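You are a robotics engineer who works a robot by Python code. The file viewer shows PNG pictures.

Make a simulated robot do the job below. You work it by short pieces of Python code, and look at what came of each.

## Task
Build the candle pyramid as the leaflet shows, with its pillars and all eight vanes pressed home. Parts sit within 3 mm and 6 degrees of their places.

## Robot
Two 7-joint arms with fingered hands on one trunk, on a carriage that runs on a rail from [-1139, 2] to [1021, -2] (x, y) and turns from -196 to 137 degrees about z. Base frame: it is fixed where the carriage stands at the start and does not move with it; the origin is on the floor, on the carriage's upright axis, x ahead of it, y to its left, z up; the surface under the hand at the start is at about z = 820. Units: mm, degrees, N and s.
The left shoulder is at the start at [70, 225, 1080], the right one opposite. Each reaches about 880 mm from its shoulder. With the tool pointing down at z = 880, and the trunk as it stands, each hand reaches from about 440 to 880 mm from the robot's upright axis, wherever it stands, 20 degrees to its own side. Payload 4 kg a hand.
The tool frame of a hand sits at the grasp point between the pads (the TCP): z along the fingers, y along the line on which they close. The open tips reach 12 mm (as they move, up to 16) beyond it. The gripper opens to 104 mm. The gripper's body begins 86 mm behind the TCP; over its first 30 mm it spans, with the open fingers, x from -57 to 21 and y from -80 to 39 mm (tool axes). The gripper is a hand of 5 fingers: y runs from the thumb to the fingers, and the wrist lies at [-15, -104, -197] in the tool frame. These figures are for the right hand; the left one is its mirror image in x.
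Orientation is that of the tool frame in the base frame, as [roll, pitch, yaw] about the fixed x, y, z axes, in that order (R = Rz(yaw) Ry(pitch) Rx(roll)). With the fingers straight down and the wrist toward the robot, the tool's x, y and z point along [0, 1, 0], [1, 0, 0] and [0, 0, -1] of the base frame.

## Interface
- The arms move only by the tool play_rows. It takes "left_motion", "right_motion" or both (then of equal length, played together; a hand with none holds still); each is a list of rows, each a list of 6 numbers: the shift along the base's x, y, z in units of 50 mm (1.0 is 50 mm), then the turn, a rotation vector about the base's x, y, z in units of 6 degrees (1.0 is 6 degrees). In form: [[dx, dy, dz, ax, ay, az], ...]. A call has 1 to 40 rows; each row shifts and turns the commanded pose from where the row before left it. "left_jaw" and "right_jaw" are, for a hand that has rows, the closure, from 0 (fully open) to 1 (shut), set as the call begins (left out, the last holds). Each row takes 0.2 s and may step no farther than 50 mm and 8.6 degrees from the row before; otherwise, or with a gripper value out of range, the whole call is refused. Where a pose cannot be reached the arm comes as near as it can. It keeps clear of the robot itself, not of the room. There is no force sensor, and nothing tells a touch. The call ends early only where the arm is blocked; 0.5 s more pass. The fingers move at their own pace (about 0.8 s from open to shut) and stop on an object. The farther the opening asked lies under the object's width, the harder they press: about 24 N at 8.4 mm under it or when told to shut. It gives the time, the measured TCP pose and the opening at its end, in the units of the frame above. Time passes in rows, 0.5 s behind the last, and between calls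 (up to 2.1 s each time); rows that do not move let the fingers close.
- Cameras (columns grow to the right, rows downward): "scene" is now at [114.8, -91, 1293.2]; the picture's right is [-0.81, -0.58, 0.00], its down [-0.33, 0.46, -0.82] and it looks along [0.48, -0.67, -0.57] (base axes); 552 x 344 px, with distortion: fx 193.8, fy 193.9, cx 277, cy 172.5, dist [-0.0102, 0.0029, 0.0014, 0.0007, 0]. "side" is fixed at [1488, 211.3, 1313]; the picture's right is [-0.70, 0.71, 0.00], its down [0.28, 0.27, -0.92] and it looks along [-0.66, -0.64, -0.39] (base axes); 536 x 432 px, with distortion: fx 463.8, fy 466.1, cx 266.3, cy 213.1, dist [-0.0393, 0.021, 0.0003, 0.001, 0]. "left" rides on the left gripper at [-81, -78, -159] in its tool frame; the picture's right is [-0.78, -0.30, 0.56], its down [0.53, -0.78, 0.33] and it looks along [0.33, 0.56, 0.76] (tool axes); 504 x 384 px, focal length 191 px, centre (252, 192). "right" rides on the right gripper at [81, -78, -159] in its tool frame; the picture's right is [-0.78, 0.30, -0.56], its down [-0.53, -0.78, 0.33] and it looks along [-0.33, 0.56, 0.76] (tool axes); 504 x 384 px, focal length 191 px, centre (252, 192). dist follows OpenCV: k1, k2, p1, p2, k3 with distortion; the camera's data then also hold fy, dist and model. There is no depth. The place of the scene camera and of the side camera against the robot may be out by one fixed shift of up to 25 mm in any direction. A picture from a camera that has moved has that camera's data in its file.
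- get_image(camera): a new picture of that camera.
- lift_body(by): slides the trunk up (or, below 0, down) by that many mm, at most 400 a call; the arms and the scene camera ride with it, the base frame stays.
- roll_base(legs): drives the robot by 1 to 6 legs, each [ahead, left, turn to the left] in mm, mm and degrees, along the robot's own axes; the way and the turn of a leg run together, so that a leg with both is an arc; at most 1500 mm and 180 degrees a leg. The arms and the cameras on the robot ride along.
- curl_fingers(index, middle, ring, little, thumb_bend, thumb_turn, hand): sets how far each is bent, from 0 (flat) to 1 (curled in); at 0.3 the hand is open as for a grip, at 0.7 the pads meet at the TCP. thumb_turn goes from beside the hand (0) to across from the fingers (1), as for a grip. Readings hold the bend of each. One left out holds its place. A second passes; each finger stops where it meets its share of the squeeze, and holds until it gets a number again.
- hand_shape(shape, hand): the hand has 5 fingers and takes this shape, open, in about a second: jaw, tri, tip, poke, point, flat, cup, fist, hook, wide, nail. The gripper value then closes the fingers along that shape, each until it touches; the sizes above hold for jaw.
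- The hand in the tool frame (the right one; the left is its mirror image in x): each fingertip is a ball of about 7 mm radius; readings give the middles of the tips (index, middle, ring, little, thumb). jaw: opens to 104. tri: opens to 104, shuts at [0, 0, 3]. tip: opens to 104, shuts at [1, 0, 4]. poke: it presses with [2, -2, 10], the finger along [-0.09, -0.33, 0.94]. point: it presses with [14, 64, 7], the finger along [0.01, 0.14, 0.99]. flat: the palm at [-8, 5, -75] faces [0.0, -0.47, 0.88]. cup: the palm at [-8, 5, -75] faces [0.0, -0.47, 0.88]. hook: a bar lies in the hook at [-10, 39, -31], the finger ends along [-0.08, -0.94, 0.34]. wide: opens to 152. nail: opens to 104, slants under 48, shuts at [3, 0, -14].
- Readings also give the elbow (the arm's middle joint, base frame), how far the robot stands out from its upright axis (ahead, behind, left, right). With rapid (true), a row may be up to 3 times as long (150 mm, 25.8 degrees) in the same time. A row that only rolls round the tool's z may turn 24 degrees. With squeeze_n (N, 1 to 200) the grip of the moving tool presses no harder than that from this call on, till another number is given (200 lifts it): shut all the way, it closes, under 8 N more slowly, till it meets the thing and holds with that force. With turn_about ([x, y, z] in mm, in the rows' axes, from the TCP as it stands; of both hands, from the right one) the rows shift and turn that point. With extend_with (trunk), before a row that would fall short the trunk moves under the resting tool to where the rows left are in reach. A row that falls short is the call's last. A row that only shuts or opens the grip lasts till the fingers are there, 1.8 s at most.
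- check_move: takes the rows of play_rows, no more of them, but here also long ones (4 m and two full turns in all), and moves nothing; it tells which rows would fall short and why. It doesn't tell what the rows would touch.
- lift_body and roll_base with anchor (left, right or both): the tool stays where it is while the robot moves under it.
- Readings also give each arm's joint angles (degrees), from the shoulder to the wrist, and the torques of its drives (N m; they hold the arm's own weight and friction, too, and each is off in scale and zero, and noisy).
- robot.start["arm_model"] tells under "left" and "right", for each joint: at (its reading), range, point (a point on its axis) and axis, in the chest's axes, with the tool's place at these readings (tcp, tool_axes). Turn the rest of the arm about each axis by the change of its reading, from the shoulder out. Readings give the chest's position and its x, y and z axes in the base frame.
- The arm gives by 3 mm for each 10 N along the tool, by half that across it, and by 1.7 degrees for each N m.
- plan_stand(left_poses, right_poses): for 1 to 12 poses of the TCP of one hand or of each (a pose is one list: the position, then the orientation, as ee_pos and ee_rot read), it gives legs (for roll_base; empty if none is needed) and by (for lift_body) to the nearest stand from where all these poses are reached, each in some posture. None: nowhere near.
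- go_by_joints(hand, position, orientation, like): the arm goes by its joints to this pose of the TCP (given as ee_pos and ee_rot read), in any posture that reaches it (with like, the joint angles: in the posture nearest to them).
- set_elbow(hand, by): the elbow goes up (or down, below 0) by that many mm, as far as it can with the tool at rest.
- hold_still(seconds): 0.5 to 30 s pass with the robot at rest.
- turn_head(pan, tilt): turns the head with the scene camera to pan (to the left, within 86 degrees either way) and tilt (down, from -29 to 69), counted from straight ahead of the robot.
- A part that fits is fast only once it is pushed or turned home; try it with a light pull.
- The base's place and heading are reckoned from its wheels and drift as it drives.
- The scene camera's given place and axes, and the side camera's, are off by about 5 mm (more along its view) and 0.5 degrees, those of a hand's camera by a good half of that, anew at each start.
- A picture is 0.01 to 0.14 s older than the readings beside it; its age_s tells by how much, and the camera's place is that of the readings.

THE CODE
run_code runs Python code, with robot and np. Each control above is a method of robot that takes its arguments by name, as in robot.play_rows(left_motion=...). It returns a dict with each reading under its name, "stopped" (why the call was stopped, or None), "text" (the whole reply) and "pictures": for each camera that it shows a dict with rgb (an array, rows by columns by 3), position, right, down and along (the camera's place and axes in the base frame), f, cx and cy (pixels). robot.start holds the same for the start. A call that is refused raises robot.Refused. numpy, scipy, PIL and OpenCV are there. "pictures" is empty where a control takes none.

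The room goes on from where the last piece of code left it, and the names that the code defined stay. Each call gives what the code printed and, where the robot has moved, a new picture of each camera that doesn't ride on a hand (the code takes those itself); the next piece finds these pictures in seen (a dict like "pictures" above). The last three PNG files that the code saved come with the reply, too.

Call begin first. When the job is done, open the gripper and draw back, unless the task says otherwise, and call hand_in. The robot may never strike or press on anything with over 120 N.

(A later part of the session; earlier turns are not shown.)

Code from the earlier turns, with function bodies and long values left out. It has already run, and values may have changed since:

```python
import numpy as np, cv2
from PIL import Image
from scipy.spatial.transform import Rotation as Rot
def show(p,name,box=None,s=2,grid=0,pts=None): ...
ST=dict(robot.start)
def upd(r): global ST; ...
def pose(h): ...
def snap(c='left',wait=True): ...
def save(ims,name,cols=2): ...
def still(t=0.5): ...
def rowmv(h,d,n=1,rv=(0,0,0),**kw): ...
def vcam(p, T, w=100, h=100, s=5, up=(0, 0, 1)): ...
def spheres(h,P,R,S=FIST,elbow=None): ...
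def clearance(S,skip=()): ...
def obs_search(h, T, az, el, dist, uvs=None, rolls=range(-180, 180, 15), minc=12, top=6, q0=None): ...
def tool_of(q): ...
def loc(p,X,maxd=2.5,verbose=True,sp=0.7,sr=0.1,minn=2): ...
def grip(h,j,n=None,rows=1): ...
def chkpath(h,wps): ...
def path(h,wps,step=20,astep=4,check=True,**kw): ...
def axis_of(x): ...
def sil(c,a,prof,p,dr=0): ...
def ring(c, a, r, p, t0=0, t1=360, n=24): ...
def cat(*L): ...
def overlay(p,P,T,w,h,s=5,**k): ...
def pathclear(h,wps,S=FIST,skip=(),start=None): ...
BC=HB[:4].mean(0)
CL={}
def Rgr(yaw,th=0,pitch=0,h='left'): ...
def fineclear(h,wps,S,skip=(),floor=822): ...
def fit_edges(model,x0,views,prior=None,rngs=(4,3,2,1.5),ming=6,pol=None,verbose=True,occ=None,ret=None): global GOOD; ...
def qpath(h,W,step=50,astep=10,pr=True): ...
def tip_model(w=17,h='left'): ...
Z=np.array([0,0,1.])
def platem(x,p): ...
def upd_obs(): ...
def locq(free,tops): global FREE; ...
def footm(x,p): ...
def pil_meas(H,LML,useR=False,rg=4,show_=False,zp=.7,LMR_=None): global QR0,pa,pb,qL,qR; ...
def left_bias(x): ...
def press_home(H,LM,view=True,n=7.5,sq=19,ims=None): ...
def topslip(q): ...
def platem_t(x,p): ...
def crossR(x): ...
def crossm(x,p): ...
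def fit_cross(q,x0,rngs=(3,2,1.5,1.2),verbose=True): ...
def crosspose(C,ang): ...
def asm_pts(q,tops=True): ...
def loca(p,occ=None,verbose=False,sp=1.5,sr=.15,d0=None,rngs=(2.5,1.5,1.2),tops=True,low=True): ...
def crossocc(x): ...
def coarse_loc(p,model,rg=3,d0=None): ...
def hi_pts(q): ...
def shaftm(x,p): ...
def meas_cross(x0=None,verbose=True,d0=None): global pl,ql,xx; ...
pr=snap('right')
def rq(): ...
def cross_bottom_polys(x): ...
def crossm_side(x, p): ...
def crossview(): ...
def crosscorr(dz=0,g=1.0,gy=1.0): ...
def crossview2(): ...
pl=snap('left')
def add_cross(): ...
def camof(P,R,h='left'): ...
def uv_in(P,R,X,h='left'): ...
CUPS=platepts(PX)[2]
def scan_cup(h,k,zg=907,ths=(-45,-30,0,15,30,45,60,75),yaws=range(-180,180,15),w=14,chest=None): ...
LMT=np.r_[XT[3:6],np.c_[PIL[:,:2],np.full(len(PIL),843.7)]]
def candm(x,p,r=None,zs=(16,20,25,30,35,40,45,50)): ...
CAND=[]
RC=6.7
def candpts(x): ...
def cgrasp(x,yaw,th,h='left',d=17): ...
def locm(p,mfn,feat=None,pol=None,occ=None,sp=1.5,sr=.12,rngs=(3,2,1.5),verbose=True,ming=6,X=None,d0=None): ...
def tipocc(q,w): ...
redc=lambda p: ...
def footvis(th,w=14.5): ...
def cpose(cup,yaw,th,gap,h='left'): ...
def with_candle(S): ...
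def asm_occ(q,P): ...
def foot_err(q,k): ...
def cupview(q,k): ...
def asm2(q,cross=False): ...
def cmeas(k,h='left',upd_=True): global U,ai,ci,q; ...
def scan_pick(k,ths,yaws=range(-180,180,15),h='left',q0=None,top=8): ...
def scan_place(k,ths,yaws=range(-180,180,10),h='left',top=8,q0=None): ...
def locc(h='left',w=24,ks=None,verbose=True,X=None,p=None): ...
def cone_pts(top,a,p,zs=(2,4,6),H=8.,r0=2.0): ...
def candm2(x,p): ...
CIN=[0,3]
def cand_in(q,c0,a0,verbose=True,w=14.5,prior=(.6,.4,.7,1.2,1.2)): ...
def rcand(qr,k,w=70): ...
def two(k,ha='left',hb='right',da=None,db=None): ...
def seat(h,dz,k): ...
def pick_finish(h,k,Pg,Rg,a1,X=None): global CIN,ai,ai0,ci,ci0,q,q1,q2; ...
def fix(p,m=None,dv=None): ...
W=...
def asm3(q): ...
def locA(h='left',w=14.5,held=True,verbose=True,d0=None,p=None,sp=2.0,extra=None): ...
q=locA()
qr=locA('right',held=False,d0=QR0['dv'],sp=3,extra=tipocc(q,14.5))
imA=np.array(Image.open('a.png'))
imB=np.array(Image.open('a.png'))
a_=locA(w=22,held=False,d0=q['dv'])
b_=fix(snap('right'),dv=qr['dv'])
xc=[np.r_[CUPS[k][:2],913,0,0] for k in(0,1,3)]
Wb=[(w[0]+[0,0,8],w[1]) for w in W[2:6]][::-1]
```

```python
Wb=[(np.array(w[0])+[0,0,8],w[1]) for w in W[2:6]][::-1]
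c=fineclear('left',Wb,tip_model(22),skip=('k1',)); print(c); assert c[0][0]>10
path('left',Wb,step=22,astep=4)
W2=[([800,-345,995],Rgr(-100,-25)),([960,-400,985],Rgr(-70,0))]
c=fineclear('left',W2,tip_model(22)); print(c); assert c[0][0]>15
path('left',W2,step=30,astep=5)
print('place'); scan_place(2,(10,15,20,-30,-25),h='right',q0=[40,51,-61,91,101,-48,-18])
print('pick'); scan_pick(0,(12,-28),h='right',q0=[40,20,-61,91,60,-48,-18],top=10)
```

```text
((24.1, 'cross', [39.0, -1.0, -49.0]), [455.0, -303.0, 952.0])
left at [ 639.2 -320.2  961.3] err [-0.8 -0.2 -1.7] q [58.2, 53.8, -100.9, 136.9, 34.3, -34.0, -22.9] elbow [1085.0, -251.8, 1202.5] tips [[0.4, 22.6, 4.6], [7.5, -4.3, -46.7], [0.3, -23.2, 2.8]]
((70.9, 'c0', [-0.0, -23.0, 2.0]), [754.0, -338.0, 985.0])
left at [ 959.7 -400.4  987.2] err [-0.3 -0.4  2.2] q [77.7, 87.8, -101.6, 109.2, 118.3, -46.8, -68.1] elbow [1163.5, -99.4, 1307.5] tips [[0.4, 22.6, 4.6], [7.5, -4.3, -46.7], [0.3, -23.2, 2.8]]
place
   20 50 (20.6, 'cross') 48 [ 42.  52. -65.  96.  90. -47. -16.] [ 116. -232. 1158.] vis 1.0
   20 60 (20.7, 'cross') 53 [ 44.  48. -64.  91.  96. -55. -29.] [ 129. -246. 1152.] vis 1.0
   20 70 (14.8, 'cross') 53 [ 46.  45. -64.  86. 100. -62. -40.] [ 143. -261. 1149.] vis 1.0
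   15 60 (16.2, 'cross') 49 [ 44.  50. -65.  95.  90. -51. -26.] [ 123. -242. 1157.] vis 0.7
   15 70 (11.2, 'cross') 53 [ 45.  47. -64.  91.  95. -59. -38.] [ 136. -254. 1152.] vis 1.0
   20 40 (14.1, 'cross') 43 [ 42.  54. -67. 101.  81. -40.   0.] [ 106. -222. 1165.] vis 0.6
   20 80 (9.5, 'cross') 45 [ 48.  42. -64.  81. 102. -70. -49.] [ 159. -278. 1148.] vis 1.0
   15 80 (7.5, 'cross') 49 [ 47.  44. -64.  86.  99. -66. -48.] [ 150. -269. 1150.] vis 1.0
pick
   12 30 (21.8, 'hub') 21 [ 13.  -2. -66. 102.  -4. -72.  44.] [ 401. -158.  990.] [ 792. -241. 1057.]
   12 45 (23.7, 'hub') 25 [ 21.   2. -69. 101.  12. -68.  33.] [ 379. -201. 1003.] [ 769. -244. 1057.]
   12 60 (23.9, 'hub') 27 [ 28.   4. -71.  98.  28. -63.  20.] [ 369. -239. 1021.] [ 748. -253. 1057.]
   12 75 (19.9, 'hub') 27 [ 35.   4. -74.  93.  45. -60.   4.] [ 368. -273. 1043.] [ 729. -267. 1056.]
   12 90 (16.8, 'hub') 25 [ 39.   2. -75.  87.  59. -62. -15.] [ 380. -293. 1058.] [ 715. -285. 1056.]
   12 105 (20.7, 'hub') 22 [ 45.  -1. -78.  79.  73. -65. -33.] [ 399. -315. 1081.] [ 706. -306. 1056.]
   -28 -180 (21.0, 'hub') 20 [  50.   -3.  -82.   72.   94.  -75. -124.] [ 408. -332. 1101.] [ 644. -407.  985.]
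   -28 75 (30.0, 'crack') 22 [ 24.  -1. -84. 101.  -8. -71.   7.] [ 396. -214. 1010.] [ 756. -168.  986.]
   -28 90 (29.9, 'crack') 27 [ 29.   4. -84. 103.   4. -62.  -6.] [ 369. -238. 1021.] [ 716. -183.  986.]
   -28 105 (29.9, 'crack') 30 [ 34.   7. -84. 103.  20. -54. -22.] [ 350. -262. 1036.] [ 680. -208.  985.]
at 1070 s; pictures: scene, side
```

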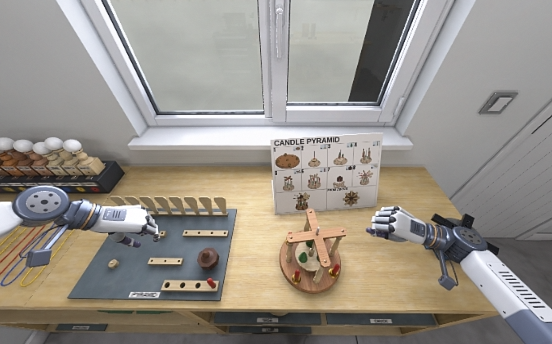

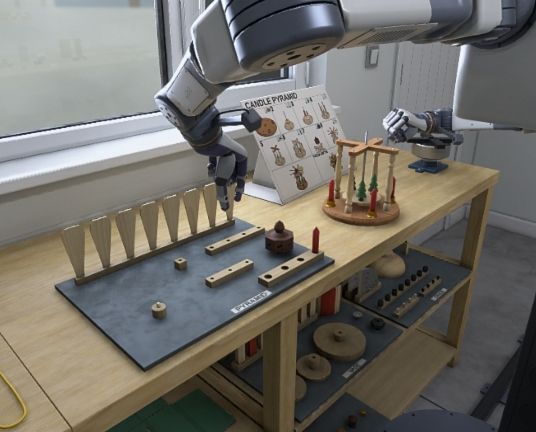

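```python
Pg,Rg=cgrasp(CAND[0],58,18,'right'); a1=axis_of(CAND[0]); Rq=Rgr(58,18,0,'right')
Pr,Rr=pose('right')
W=[(Pr+[-10,0,60],Rr),([340,-430,1075],Rq),([480,-340,1090],Rq),([640,-330,1060],Rq),([770,-330,975],Rg),(Pg+a1*38,Rg)]
print(chkpath('right',W+[(Pg,Rg)])[:400]); print(pathclear('right',W,skip=('candles',)),fineclear('right',W+[(Pg,Rg)],tip_model(23,'right'),skip=('c0',)))
qpath('right',W+[(Pg,Rg)],step=70,astep=15);
```

```text
every row is in reach
right fingertips at the last pose, as now bent (base frame): [[780.0, -339.0, 940.0], [772.0, -351.0, 936.0], [760.0, -364.0, 935.0], [753.0, -375.0, 936.0], [814.0, -331.0, 908.0]]
(19.8, 'hub', 1, array([ 792., -332.,  923.])) ((21.7, 'hub', [-27.0, 25.0, -40.0]), [793.0, -332.0, 885.0])
[ 326. -461. 1034.] [  -8.   52.   -0.   97.  143.  -62. -112.]
[ 329. -455. 1042.] [ -9.  62.  -3. 104. 140. -53. -98.]
[ 332. -449. 1050.] [ -5.  72.  -9. 109. 136. -46. -82.]
[ 335. -442. 1059.] [  9.  77. -21. 112. 126. -47. -61.]
[ 337. -436. 1067.] [ 24.  75. -30. 113. 114. -56. -39.]
[ 340. -430. 1075.] [ 35.  70. -35. 112. 106. -70. -23.]
[ 387. -400. 1080.] [ 35.  69. -37. 121. 101. -67. -13.]
[ 433. -370. 1085.] [ 36.  66. -39. 130.  94. -66.  -1.]
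[ 480. -340. 1090.] [ 39.  61. -43. 137.  86. -67.  12.]
[ 533. -337. 1080.] [ 42.  50. -49. 137.  75. -71.  21.]
[ 587. -333. 1070.] [ 44.  39. -55. 135.  66. -74.  28.]
[ 640. -330. 1060.] [ 45.  29. -60. 131.  58. -76.  33.]
[ 683. -330. 1032.] [ 43.  22. -65. 125.  51. -74.  34.]
[ 727. -330. 1003.] [ 42.  16. -69. 118.  45. -72.  34.]
[ 770. -330.  975.] [ 40.   9. -72. 110.  41. -68.  33.]
[ 792. -332.  923.] [ 37.   7. -75. 101.  37. -61.  30.]
[ 793. -332.  885.] [ 35.   7. -77.  97.  36. -56.  28.]
at 1070 s; pictures: scene, side
```

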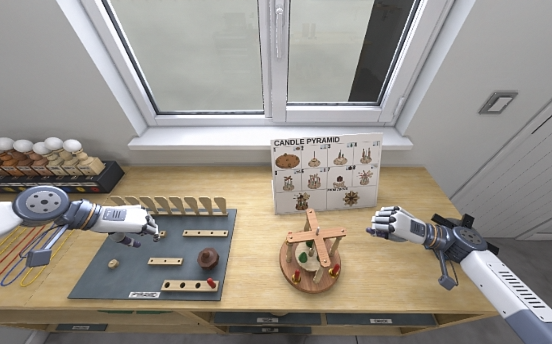

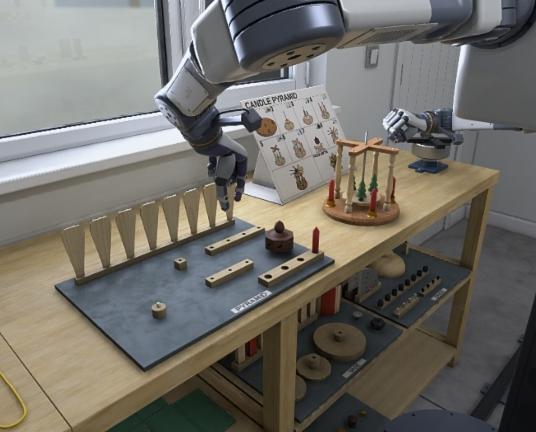

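```python
def armclear(h):
    P,R=pose(h); S=spheres(h,P,R,elbow=np.array(ST[h+'_elbow']))[-7:]; return clearance(S)
path('right',W[:2],step=25,astep=5)
r=upd(robot.hand_shape(shape='tip',hand='right')); grip('right',0.68,200,rows=2)
path('right',W[2:4],step=25); print(armclear('right'))
print(pathclear('right',W[4:]+[(Pg,Rg)],skip=('candles','hub')))
```

```text
right at [ 339.7 -431.3 1072.7] err [-0.3 -1.3 -2.3] q [32.1, 68.1, -31.7, 111.6, 103.8, -71.9, -22.5] elbow [58.8, -161.2, 1214.3] tips [[5.8, -6.6, -56.9], [-9.1, -7.3, -57.3], [19.6, 18.1, -18.8]]
gap 30.8 tips [[0.0, 23.5, 3.3], [-9.3, -3.6, -47.1], [-25.0, -6.6, -54.6], [-36.6, -8.2, -62.1], [0.3, -23.5, 3.5]]
right at [ 641.2 -330.5 1061.1] err [ 1.2 -0.5  1.1] q [42.7, 27.1, -58.2, 130.4, 57.3, -78.2, 31.2] elbow [231.1, -291.7, 1096.8] tips [[0.0, 23.5, 3.3], [-9.3, -3.6, -47.1], [-0.5, -24.2, 3.1]]
(134.1, 'cross', 3)
(13.6, 'cross', 12, array([ 793., -332.,  885.]))
at 1080 s; pictures: scene, side
```

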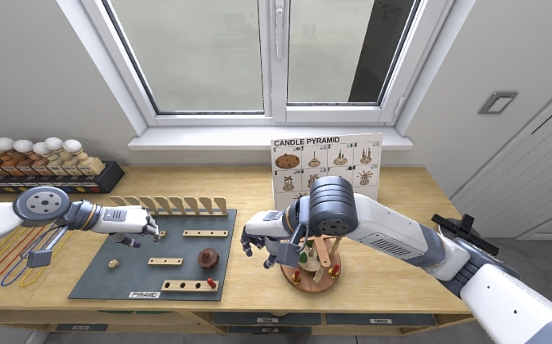

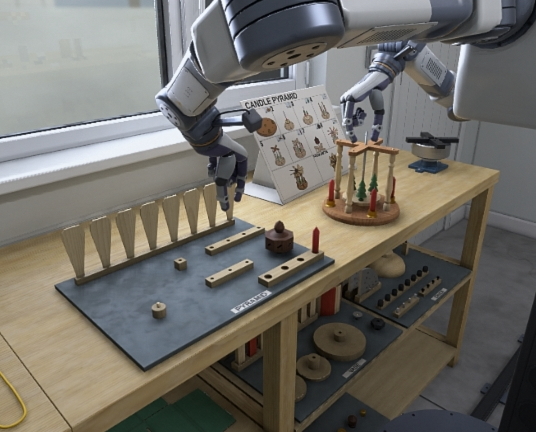

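```python
r=upd(robot.set_elbow(hand='right',by=70)); print(r['right_joint angles'],r['right_elbow'],armclear('right'))
print(pathclear('right',W[4:]+[(Pg,Rg)],skip=('candles','hub')))
path('right',W[4:5],step=22); print(armclear('right'))
c=pathclear('right',W[5:]+[(Pg,Rg)],skip=('candles','hub')); print(c); assert c[0]>30
path('right',W[5:],step=20); still(); print(armclear('right'))
pr=snap('right'); pl=snap('left')
save([show(pr,None,s=1.95,pts=np.r_[[CAND[0][:3]],LMT]),show(pl,None,s=1.95,pts=np.r_[[CAND[0][:3]],LMT])],'a')
```

```text
[57.4, 32.9, -72.9, 130.5, 60.7, -65.8, 39.2] [201.5, -325.8, 1165.1] (160.1, 'tt', 1)
(21.8, 'P2', 12, array([ 793., -332.,  885.]))
right at [ 769.7 -329.   971.4] err [-0.3  1.  -3.6] q [50.2, 11.7, -82.4, 109.9, 43.6, -60.4, 41.8] elbow [321.2, -331.0, 1106.7] tips [[0.0, 23.5, 3.3], [-9.3, -3.6, -47.1], [-0.5, -24.2, 3.1]]
(64.3, 'cross', 5)
(22.1, 'P2', 12, array([ 793., -332.,  885.]))
Traceback (most recent call last):
  File "code261", line 4, in <module>
    c=pathclear('right',W[5:]+[(Pg,Rg)],skip=('candles','hub')); print(c); assert c[0]>30
                                                                                  ^^^^^^^
AssertionError
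at 1083 s; pictures: scene, side
```

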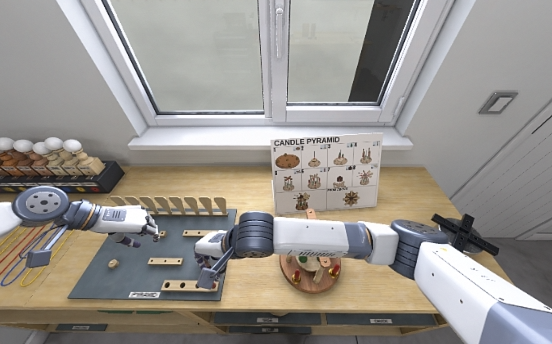

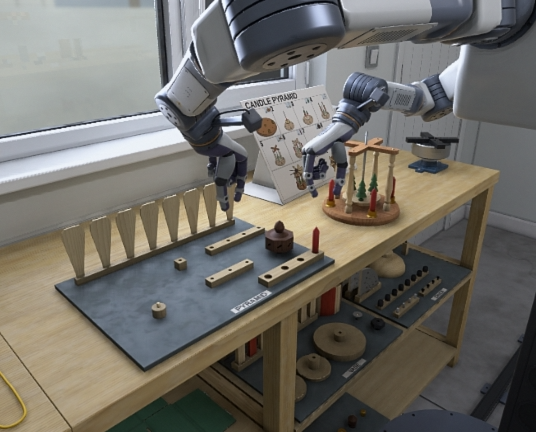

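```python
r=upd(robot.set_elbow(hand='right',by=45)); print(r['right_joint angles'],r['right_elbow'],armclear('right'))
c=pathclear('right',W[5:]+[(Pg,Rg)],skip=('candles','hub')); print(c); assert c[0]>30
path('right',W[5:],step=15); still(); print(armclear('right'))
pr=snap('right'); pl=snap('left')
save([show(pr,None,s=1.95,pts=np.r_[[CAND[0][:3]],LMT]),show(pl,None,s=1.95,pts=np.r_[[CAND[0][:3]],LMT])],'a')
```

```text
[58.5, 12.3, -90.2, 109.9, 45.2, -54.4, 49.2] [321.8, -359.5, 1142.1] (78.8, 'tt', 2)
(32.6, 'cross', 10, array([ 793., -332.,  885.]))
right at [ 793.1 -330.1  924.8] err [0.71 1.56 1.87] q [54.0, 8.4, -92.7, 101.6, 41.0, -50.0, 47.0] elbow [343.1, -346.0, 1119.6] tips [[0.0, 23.5, 3.3], [-9.3, -3.6, -47.1], [-0.5, -24.2, 3.1]]
(54.1, 'tt', 3)
at 1086 s; pictures: scene, side, a.png
```

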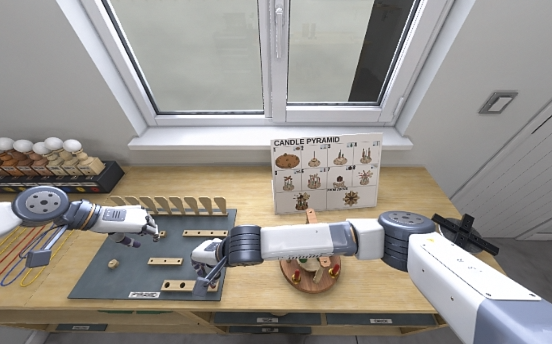

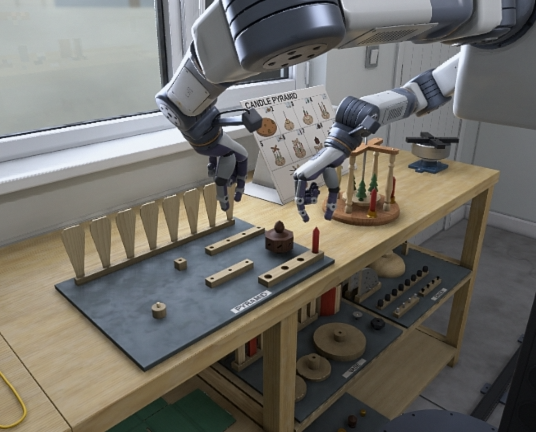

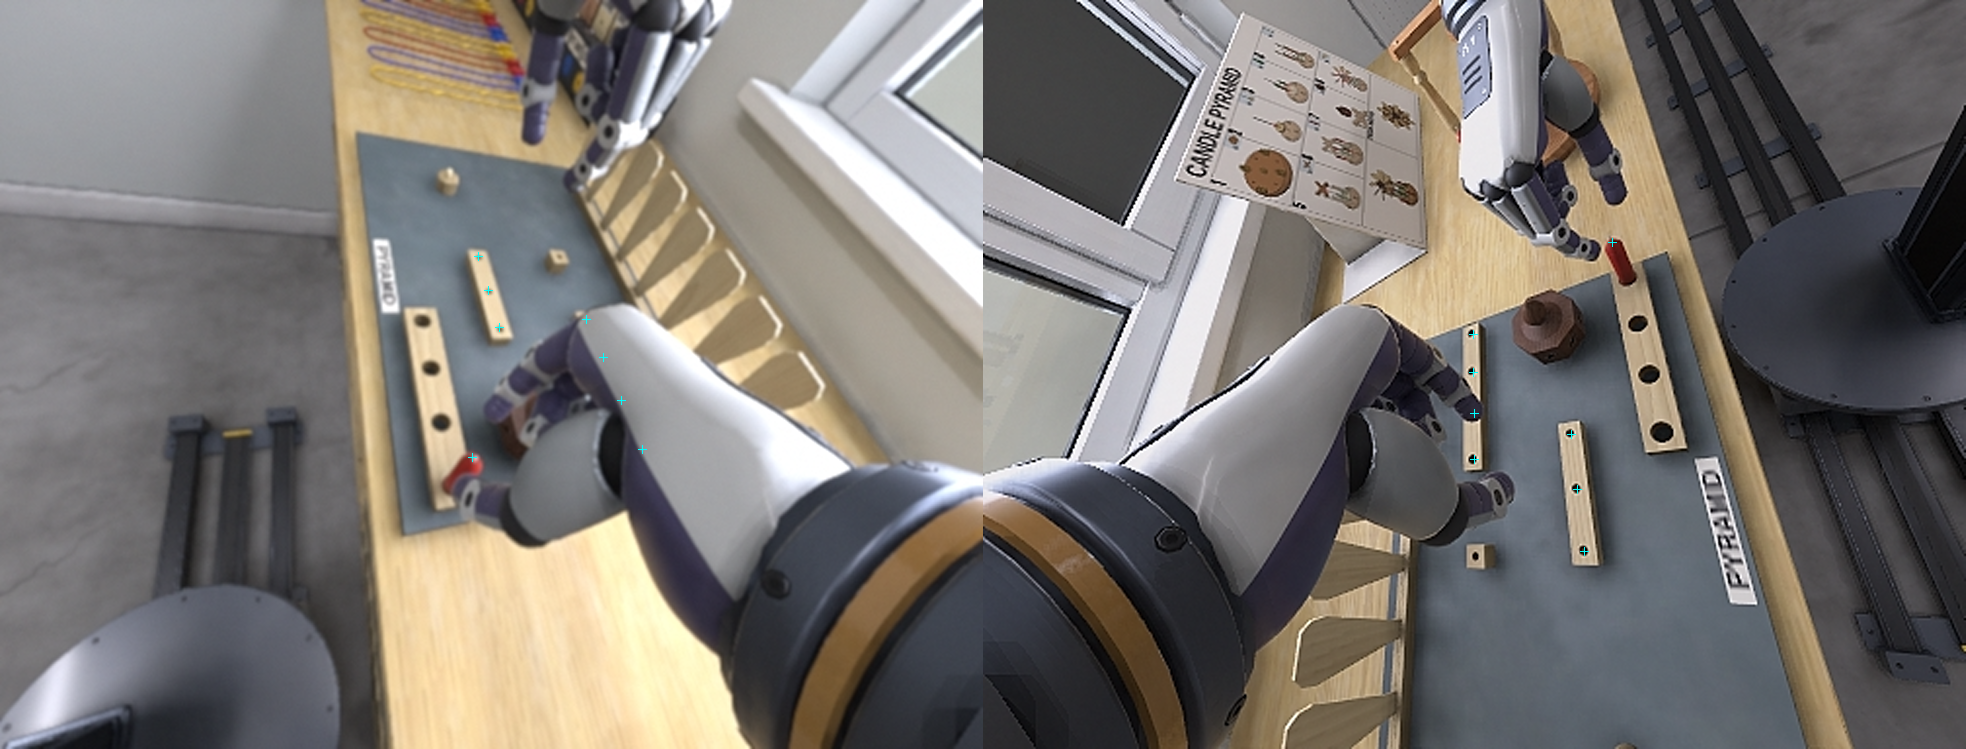

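```python
ql=loc(pl,LMT,maxd=3.5,sp=1.5,sr=.15)
CH=[]
for x0 in([840.5,-331.6],[887.6,-332],[934.4,-332.3]):
    x=fit_edges(lambda x,p: ring(np.r_[x[:2],843.7],Z,x[2],p,0,330,12),np.r_[x0,7.5],[ql],prior=(3,3,2)); CH.append(np.r_[x[:2],843.7])
def locc(h='left',w=24,ks=None,verbose=True,X=None,p=None):
    p=snap(h) if p is None else p
    def m(q): return cat(*[ring(c,Z,7.5,q,0,330,12) for c in CH],*[candm(CAND[k],q,r=6.9) for k in CIN])
    return locm(p,m,None,None,tipocc(fix(p),w),X=LMT[:3],verbose=verbose,sp=2)
q=locc('right',w=23); Pt,Rt=tool_of(q); print(Pt-W[-1][0],np.degrees(Rot.from_matrix(Rt@Rg.T).as_rotvec()))
e=Pg-Pt; rowmv('right',e+[0,0,8],n=6); still(); print(armclear('right'))
q=locc('right',w=23); Pt,Rt=tool_of(q); print('to go',Pg-Pt)
ql=fix(snap('left'),dv=None); 
save([overlay(q,q['used'],[830,-331,860],180,160,5),vcam(ql,CAND[0][:3]-[0,0,15],100,100,8)['rgb']],'a')
```

```text
loc n 4 dv [ 0.61 -0.88 -0.5  -0.06  0.01  0.05] res [0.04 0.09 0.12 0.03]
fit [ 840.69 -331.43    7.54] sd [0.22 0.2  0.15] ['12/12 med 0.06']
fit [ 887.56 -331.73    7.68] sd [0.2  0.18 0.14] ['12/12 med 0.08']
fit [ 934.41 -332.04    7.67] sd [0.18 0.17 0.12] ['12/12 med 0.08']
locm right [ 1.23  1.13  0.1  -0.02  0.   -0.17] sd [0.47 0.54 0.73] n 44 2 med 0.32
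[0.72 1.46 2.66] [-0.29 -0.   -0.32]
(38.4, 'cross', 1)
locm right [ 0.15  0.22  1.63  0.02  0.05 -0.02] sd [0.35 0.45 0.67] n 50 3 med 0.44
to go [ 2.18  1.77 -9.43]
at 1088 s; pictures: scene, side, a.png
```

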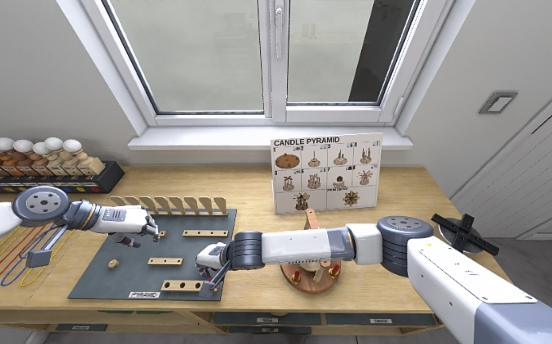

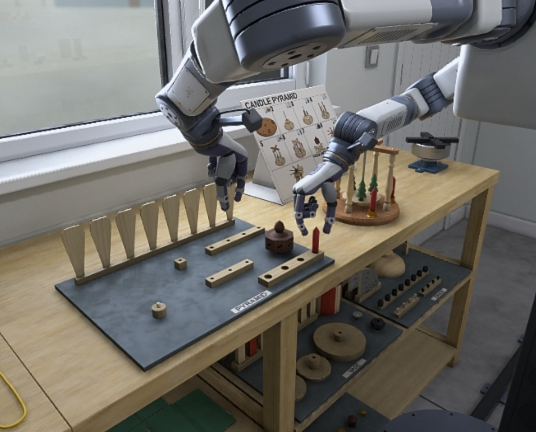

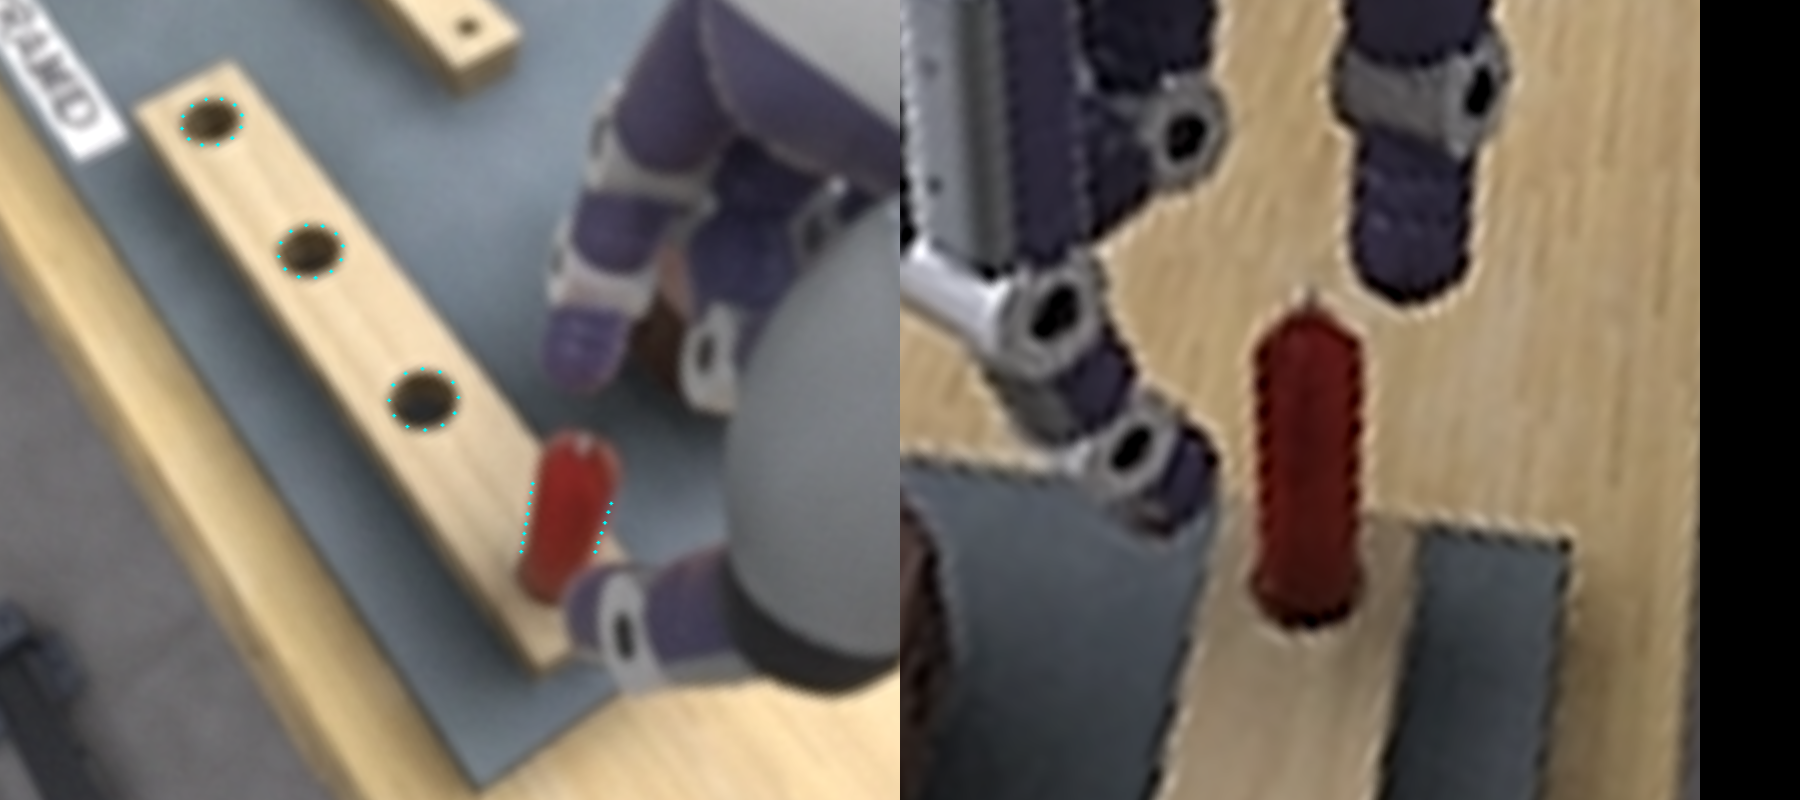

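```python
for i in range(3):
    Pt,Rt=tool_of(q); e=Pg-Pt; print('err',e)
    if np.linalg.norm(e[:2])<0.7 and abs(e[2])<1.3: break
    rowmv('right',e*[.7,.7,1],n=3); still(); q=locc('right',w=23)
Pt,Rt=tool_of(q); e=Pg-Pt; print(e,armclear('right')); assert np.linalg.norm(e[:2])<1.4
grip('right',1.0,5,rows=3); still()
q1=locc('right',w=14.5); Pt,Rt=tool_of(q1); ci0=Rt.T@(CAND[0][:3]-17*a1-Pt); ai0=Rt.T@Z; print(ci0,ai0); CIN=[]; CL.pop('c0',None)
rowmv('right',[0,0,12],n=3); rowmv('right',[0,0,20],n=3); still(); print(ST['right_fingertips'],ST['right_finger_gap'])
q2=locc('right',w=14.5); ci,ai,U=cand_in(q2,ci0,ai0); print(ci,ai); Pt,Rt=tool_of(q2)
ql=loc(snap('left'),LMT,maxd=3.5,sp=1.5,sr=.15); c=Pt+Rt@ci; a=Rt@ai
save([overlay(q2,U,Pt+Rt@(ci-18*ai),80,80,10),overlay(ql,np.r_[sil(c,a,[(z,RC) for z in(4,-10,-25,-40,-50)],ql)[0],[c+17*a]],c-18*a,80,80,10)],'a')
```

```text
err [ 2.18  1.77 -9.43]
locm right [-0.47 -0.4   2.18  0.02  0.05 -0.06] sd [0.37 0.45 0.63] n 52 2 med 0.39
err [0.27 0.2  0.6 ]
[0.27 0.2  0.6 ] (30.2, 'cross', 1)
gap 6.5 tips [[0.7, 11.0, 4.7], [-8.1, -2.9, -52.6], [-24.7, -6.8, -61.1], [-35.7, -7.2, -66.9], [-0.1, -13.3, 2.8]]
locm right [-0.05 -0.25  1.45 -0.02 -0.   -0.12] sd [0.37 0.44 0.66] n 47 2 med 0.35
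[ 0.58 -0.37  2.27] [ 0.31  0.02 -0.95]
[[0.7, 11.0, 4.7], [-8.2, -3.4, -56.9], [-24.6, -5.6, -64.4], [-36.9, -6.0, -69.8], [0.1, -14.0, 2.6]] 6.9
locm right [-1.02 -0.37  1.36 -0.    0.01 -0.01] sd [0.52 0.55 0.79] n 36 2 med 0.38
fit [-0.65 -0.16  3.46  1.52 -2.06] sd [0.35 0.34 0.7  0.26 0.33] ['26/35 med 0.24']
[-0.08 -0.53  5.73] [ 0.33  0.05 -0.94]
loc n 4 dv [ 0.64 -0.85 -0.48 -0.06  0.01  0.05] res [0.03 0.09 0.13 0.03]
at 1094 s; pictures: scene, side, a.png
```

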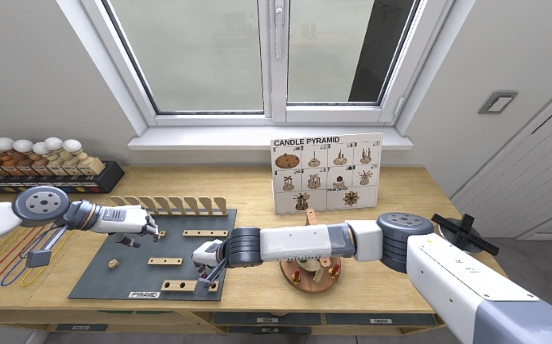

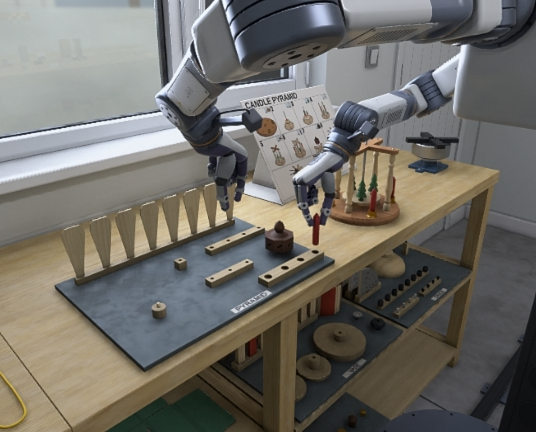

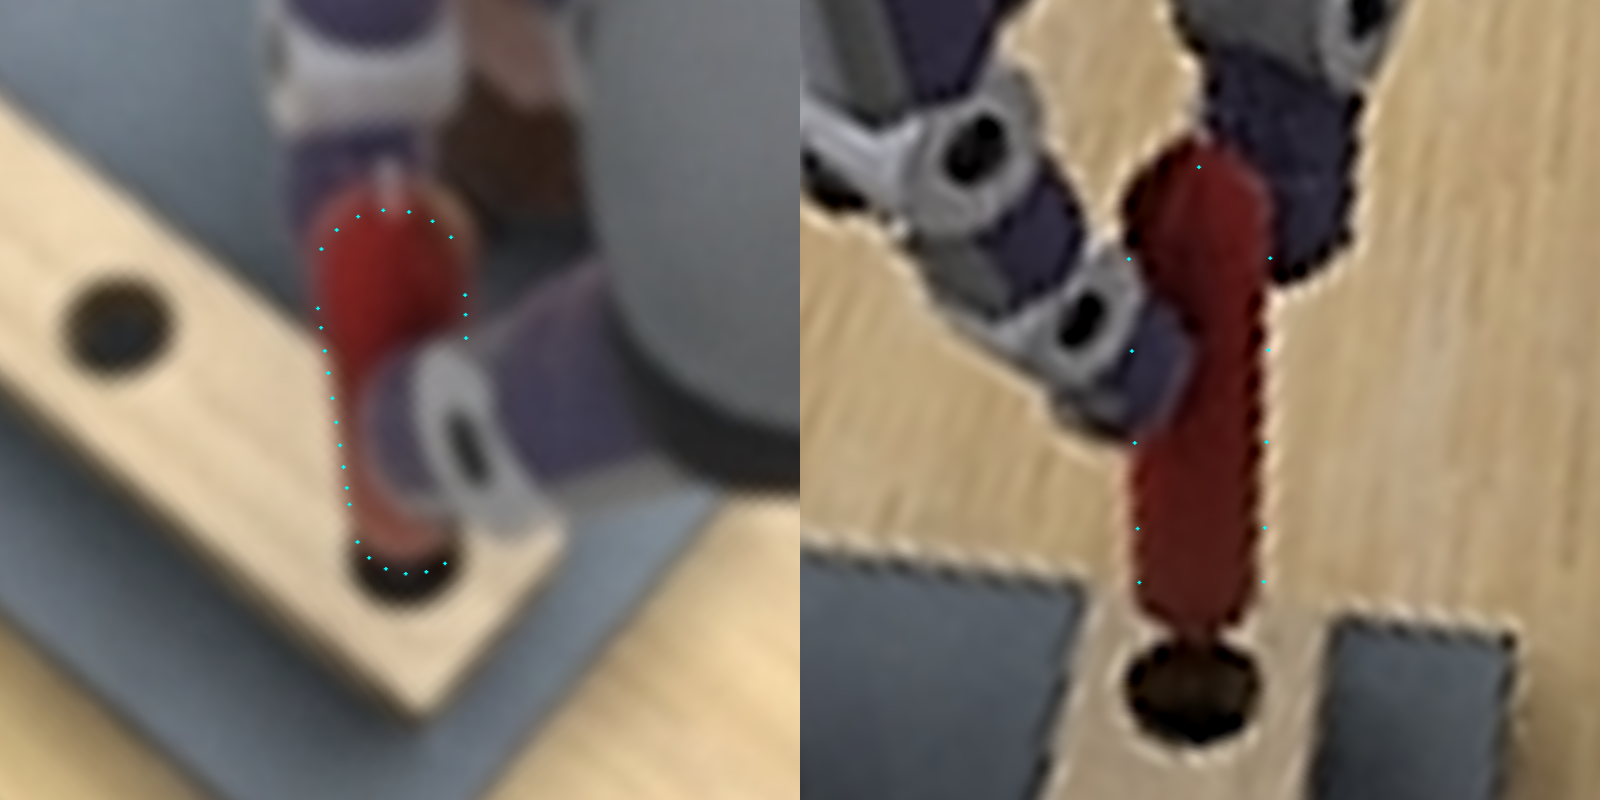

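```python
ci,ai=ci0.copy(),ai0.copy()
Ph,Rh=cpose(CUPS[2],62,18,14,'right')
W=[([775,-335,985],Rh),([640,-345,1085],Rh),([480,-360,1100],Rh),([380,-410,1085],Rh),([365,-500,1020],Rh),([405,-520,950],Rh),(Ph+[-12,-14,6],Rh),(Ph,Rh)]
c=fineclear('right',W,with_candle(tip_model(14.5,'right')),skip=('cups',)); c2=pathclear('right',W,skip=('candles','hub','cross','plate','P0','P1','disc')); print(c,c2); assert c[0][0]>12 and c2[0]>10
path('right',W,step=22); still(); print(armclear('right'))
o=obs_search('left',CUPS[2]+[0,0,15],-20,22,240,top=6,q0=[40,30,-60,95,70,-50,0])
```

```text
((19.7, 'cross', [8.0, 31.0, -63.0]), [442.0, -484.0, 926.0]) (55.8, 'tt', 0, array([ 442., -484.,  926.]))
right at [ 440.2 -483.3  926. ] err [-2.02  0.79 -0.49] q [57.3, 52.3, -81.3, 93.8, 105.3, -46.6, -31.9] elbow [111.8, -263.4, 1203.0] tips [[0.9, 10.0, 3.4], [-8.2, -3.4, -56.9], [0.1, -14.0, 2.6]]
(130.5, 'cross', 0)
65 P [ 474. -581. 1040.] q [  71.    8. -112.   44.   23.   75.   -6.] (44.7, 'cross', 0) (452, 110) roll 45 mg 31
59 P [ 469. -584. 1026.] q [  72.    8. -115.   45.   23.   70.   -6.] (39.2, 'cross', 0) (422, 110) roll 45 mg 31
50 P [ 481. -544. 1055.] q [  69.   13. -103.   52.   10.   76.  -15.] (30.4, 'P0', 0) (452, 110) roll 60 mg 36
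44 P [ 492. -506. 1061.] q [  68.   16. -101.   59.    3.   78.  -27.] (23.7, 'cross', 0) (452, 110) roll 75 mg 37
43 P [ 473. -614. 1016.] q [  70.    3. -116.   34.   29.   73.    7.] (23.4, 'leaflet', 5) (452, 110) roll 30 mg 26
42 P [ 474. -550. 1043.] q [  74.   11. -114.   54.   19.   71.  -19.] (22.5, 'P0', 0) (422, 110) roll 60 mg 33
at 1102 s; pictures: scene, side
```

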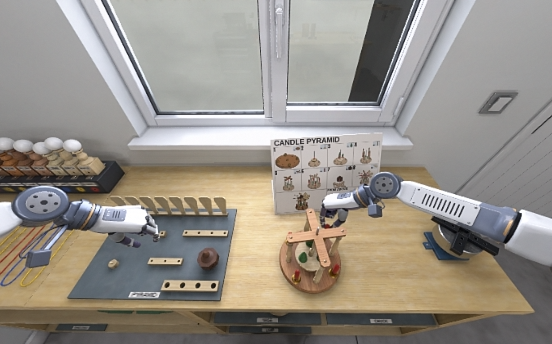

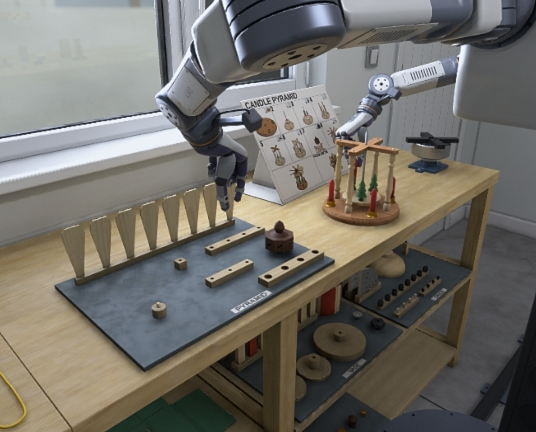

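```python
o=obs_search('left',CUPS[2]+[0,0,15],10,34,310,top=6,q0=[40,30,-60,95,70,-50,0],minc=25)
q=locA('right',d0=np.zeros(6),sp=3); foot_err(q,2)
save([cupview(q,2),overlay(q,q['used'],np.r_[BC[:2],880]+[-20,-20,0],220,220,3.8)],'a')
```

```text
65 P [ 583. -591. 1001.] q [ 49.  34. -68.  94.  80. -23. -61.] (65.5, 'cross', 0) (382, 110) roll 15 mg 50
65 P [ 563. -579. 1028.] q [ 54.  35. -74.  98.  87. -18. -77.] (54.9, 'cross', 0) (382, 110) roll 30 mg 46
65 P [ 544. -560. 1051.] q [ 60.  36. -82. 101.  98. -13. -97.] (48.9, 'cross', 0) (382, 110) roll 45 mg 43
65 P [ 527. -533. 1068.] q [  61.   37.  -83.  105.  105.  -14. -117.] (49.2, 'cross', 0) (382, 110) roll 60 mg 39
65 P [ 567. -570.  983.] q [ 37.  27. -52.  85. 107. -34. -74.] (53.3, 'cross', 0) (382, 190) roll 0 mg 50
65 P [ 602. -318.  924.] q [ 16.  37. -48. 115.  70. -73. 110.] (50.7, 'cross', 0) (422, 110) roll -165 mg 29
locm right [-0.08 -0.44  0.11  0.02  0.07  0.18] sd [0.35 0.24 0.48] n 86 0 med 0.28
foot rel cup [-2.89  2.59 12.98] lean [-0.1  -0.08]
at 1102 s; pictures: a.png
```

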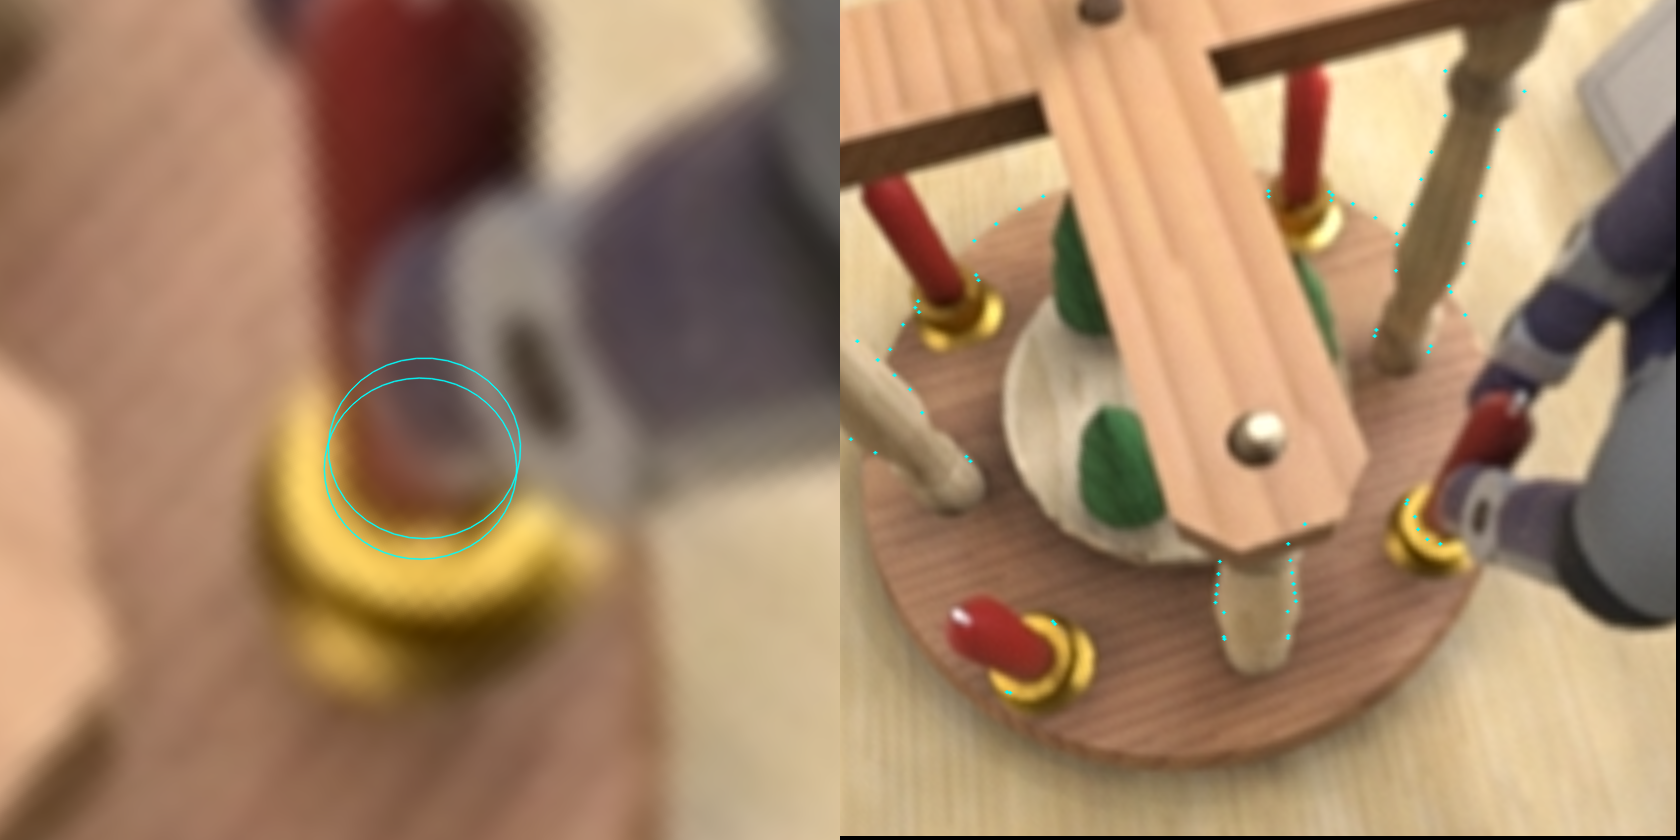

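```python
oo=[x for x in o if x[5]==(382,110) and x[6]==15][0]; Pv,Rv=oo[1],oo[2]
W=[([800,-470,1020],Rgr(-90,-10)),([680,-560,1020],Rv),(Pv,Rv)]
c=pathclear('left',W); print(c,chkpath('left',W)[:50]); assert c[0]>25
path('left',W,step=28,astep=5); still(); print(armclear('left'))
qr=locA('left',w=22,held=False,d0=np.zeros(6),sp=3,extra=tipocc(q,14.5))
save([rcand(qr,2,100),overlay(qr,qr['used'],np.r_[BC[:2],890],240,240,3.5)],'a')
```

```text
(65.5, 'cross', 0, array([ 583., -591., 1001.])) every row is in reach
left fingertips at the last 
left at [ 583.6 -593.5  998.9] err [ 0.39 -2.69 -2.19] q [72.1, 35.9, -100.4, 93.5, 110.9, -3.0, -74.1] elbow [1006.8, -339.8, 1229.0] tips [[0.4, 22.6, 4.6], [7.5, -4.3, -46.7], [0.3, -23.2, 2.8]]
(157.7, 'vanes', 0)
locm left [-2.08  1.09  0.67  0.    0.02  0.14] sd [0.38 0.2  0.78] n 57 0 med 0.26
at 1107 s; pictures: scene, side, a.png
```

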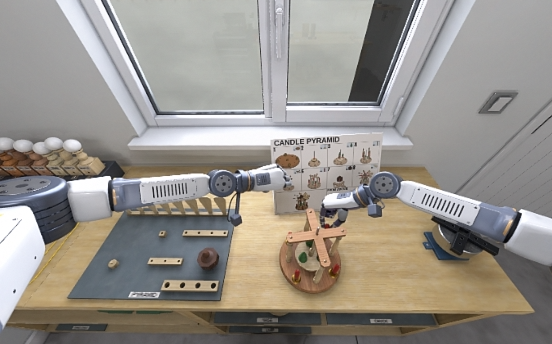

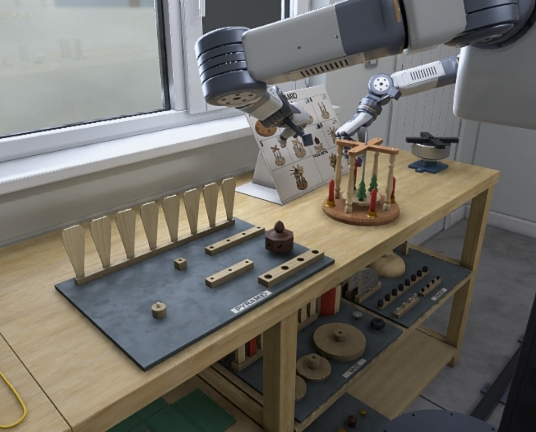

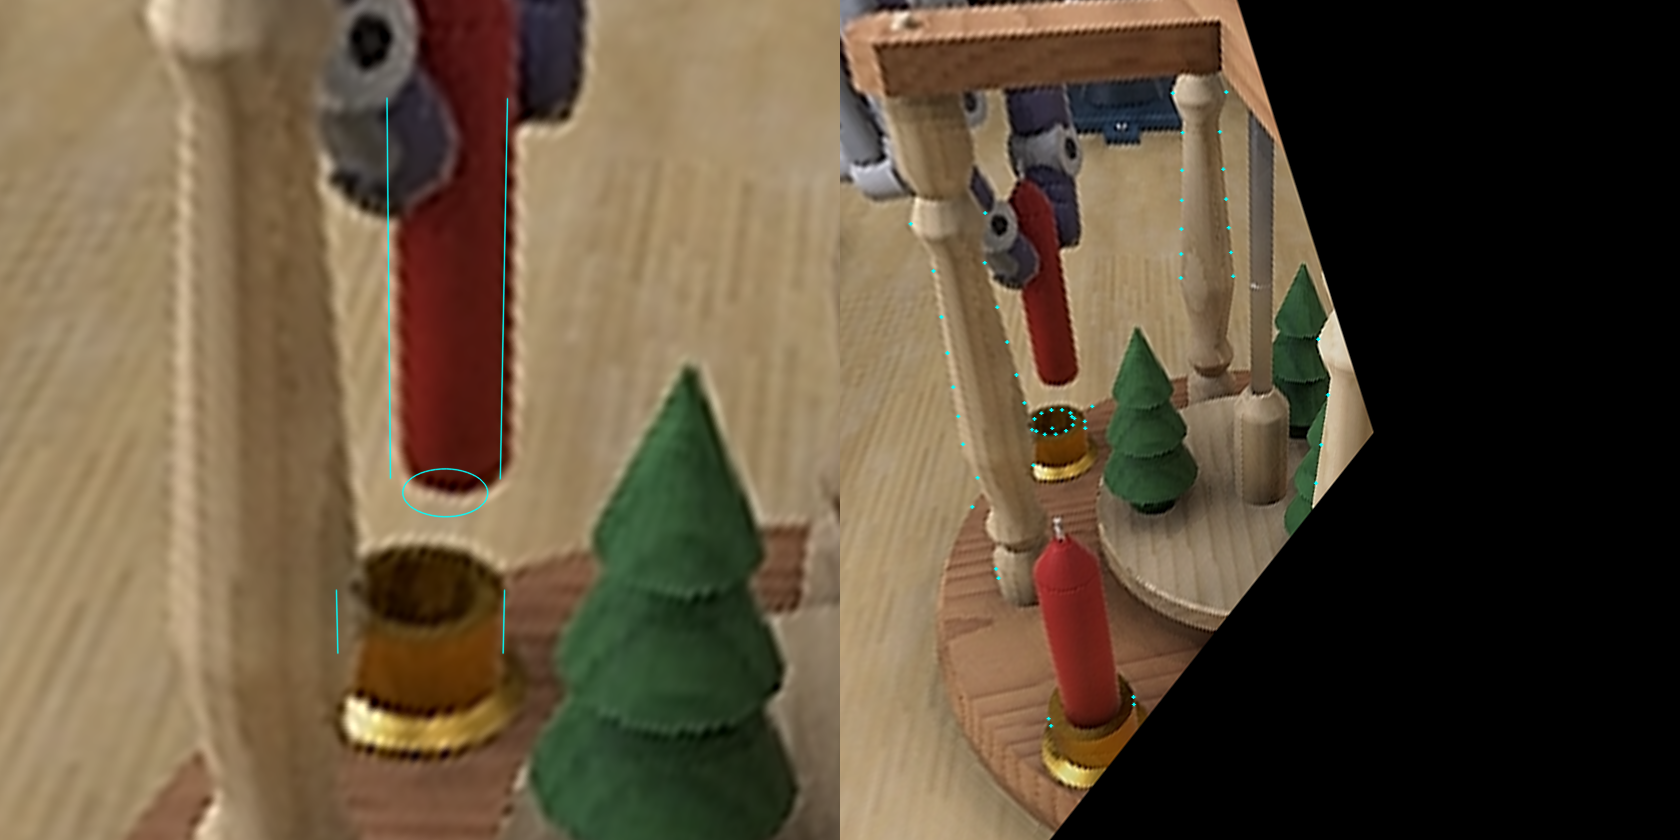

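```python
rowmv('right',[3.0,-3.0,-11.5],n=4); still(); a_,b_=two(2,'right','left'); print(a_['position']-CUPS[2],b_['position']-CUPS[2])
```

```text
[-56.6   57.91 232.64] [252.08  42.39 188.93]
at 1109 s; pictures: scene, side, a.png
```

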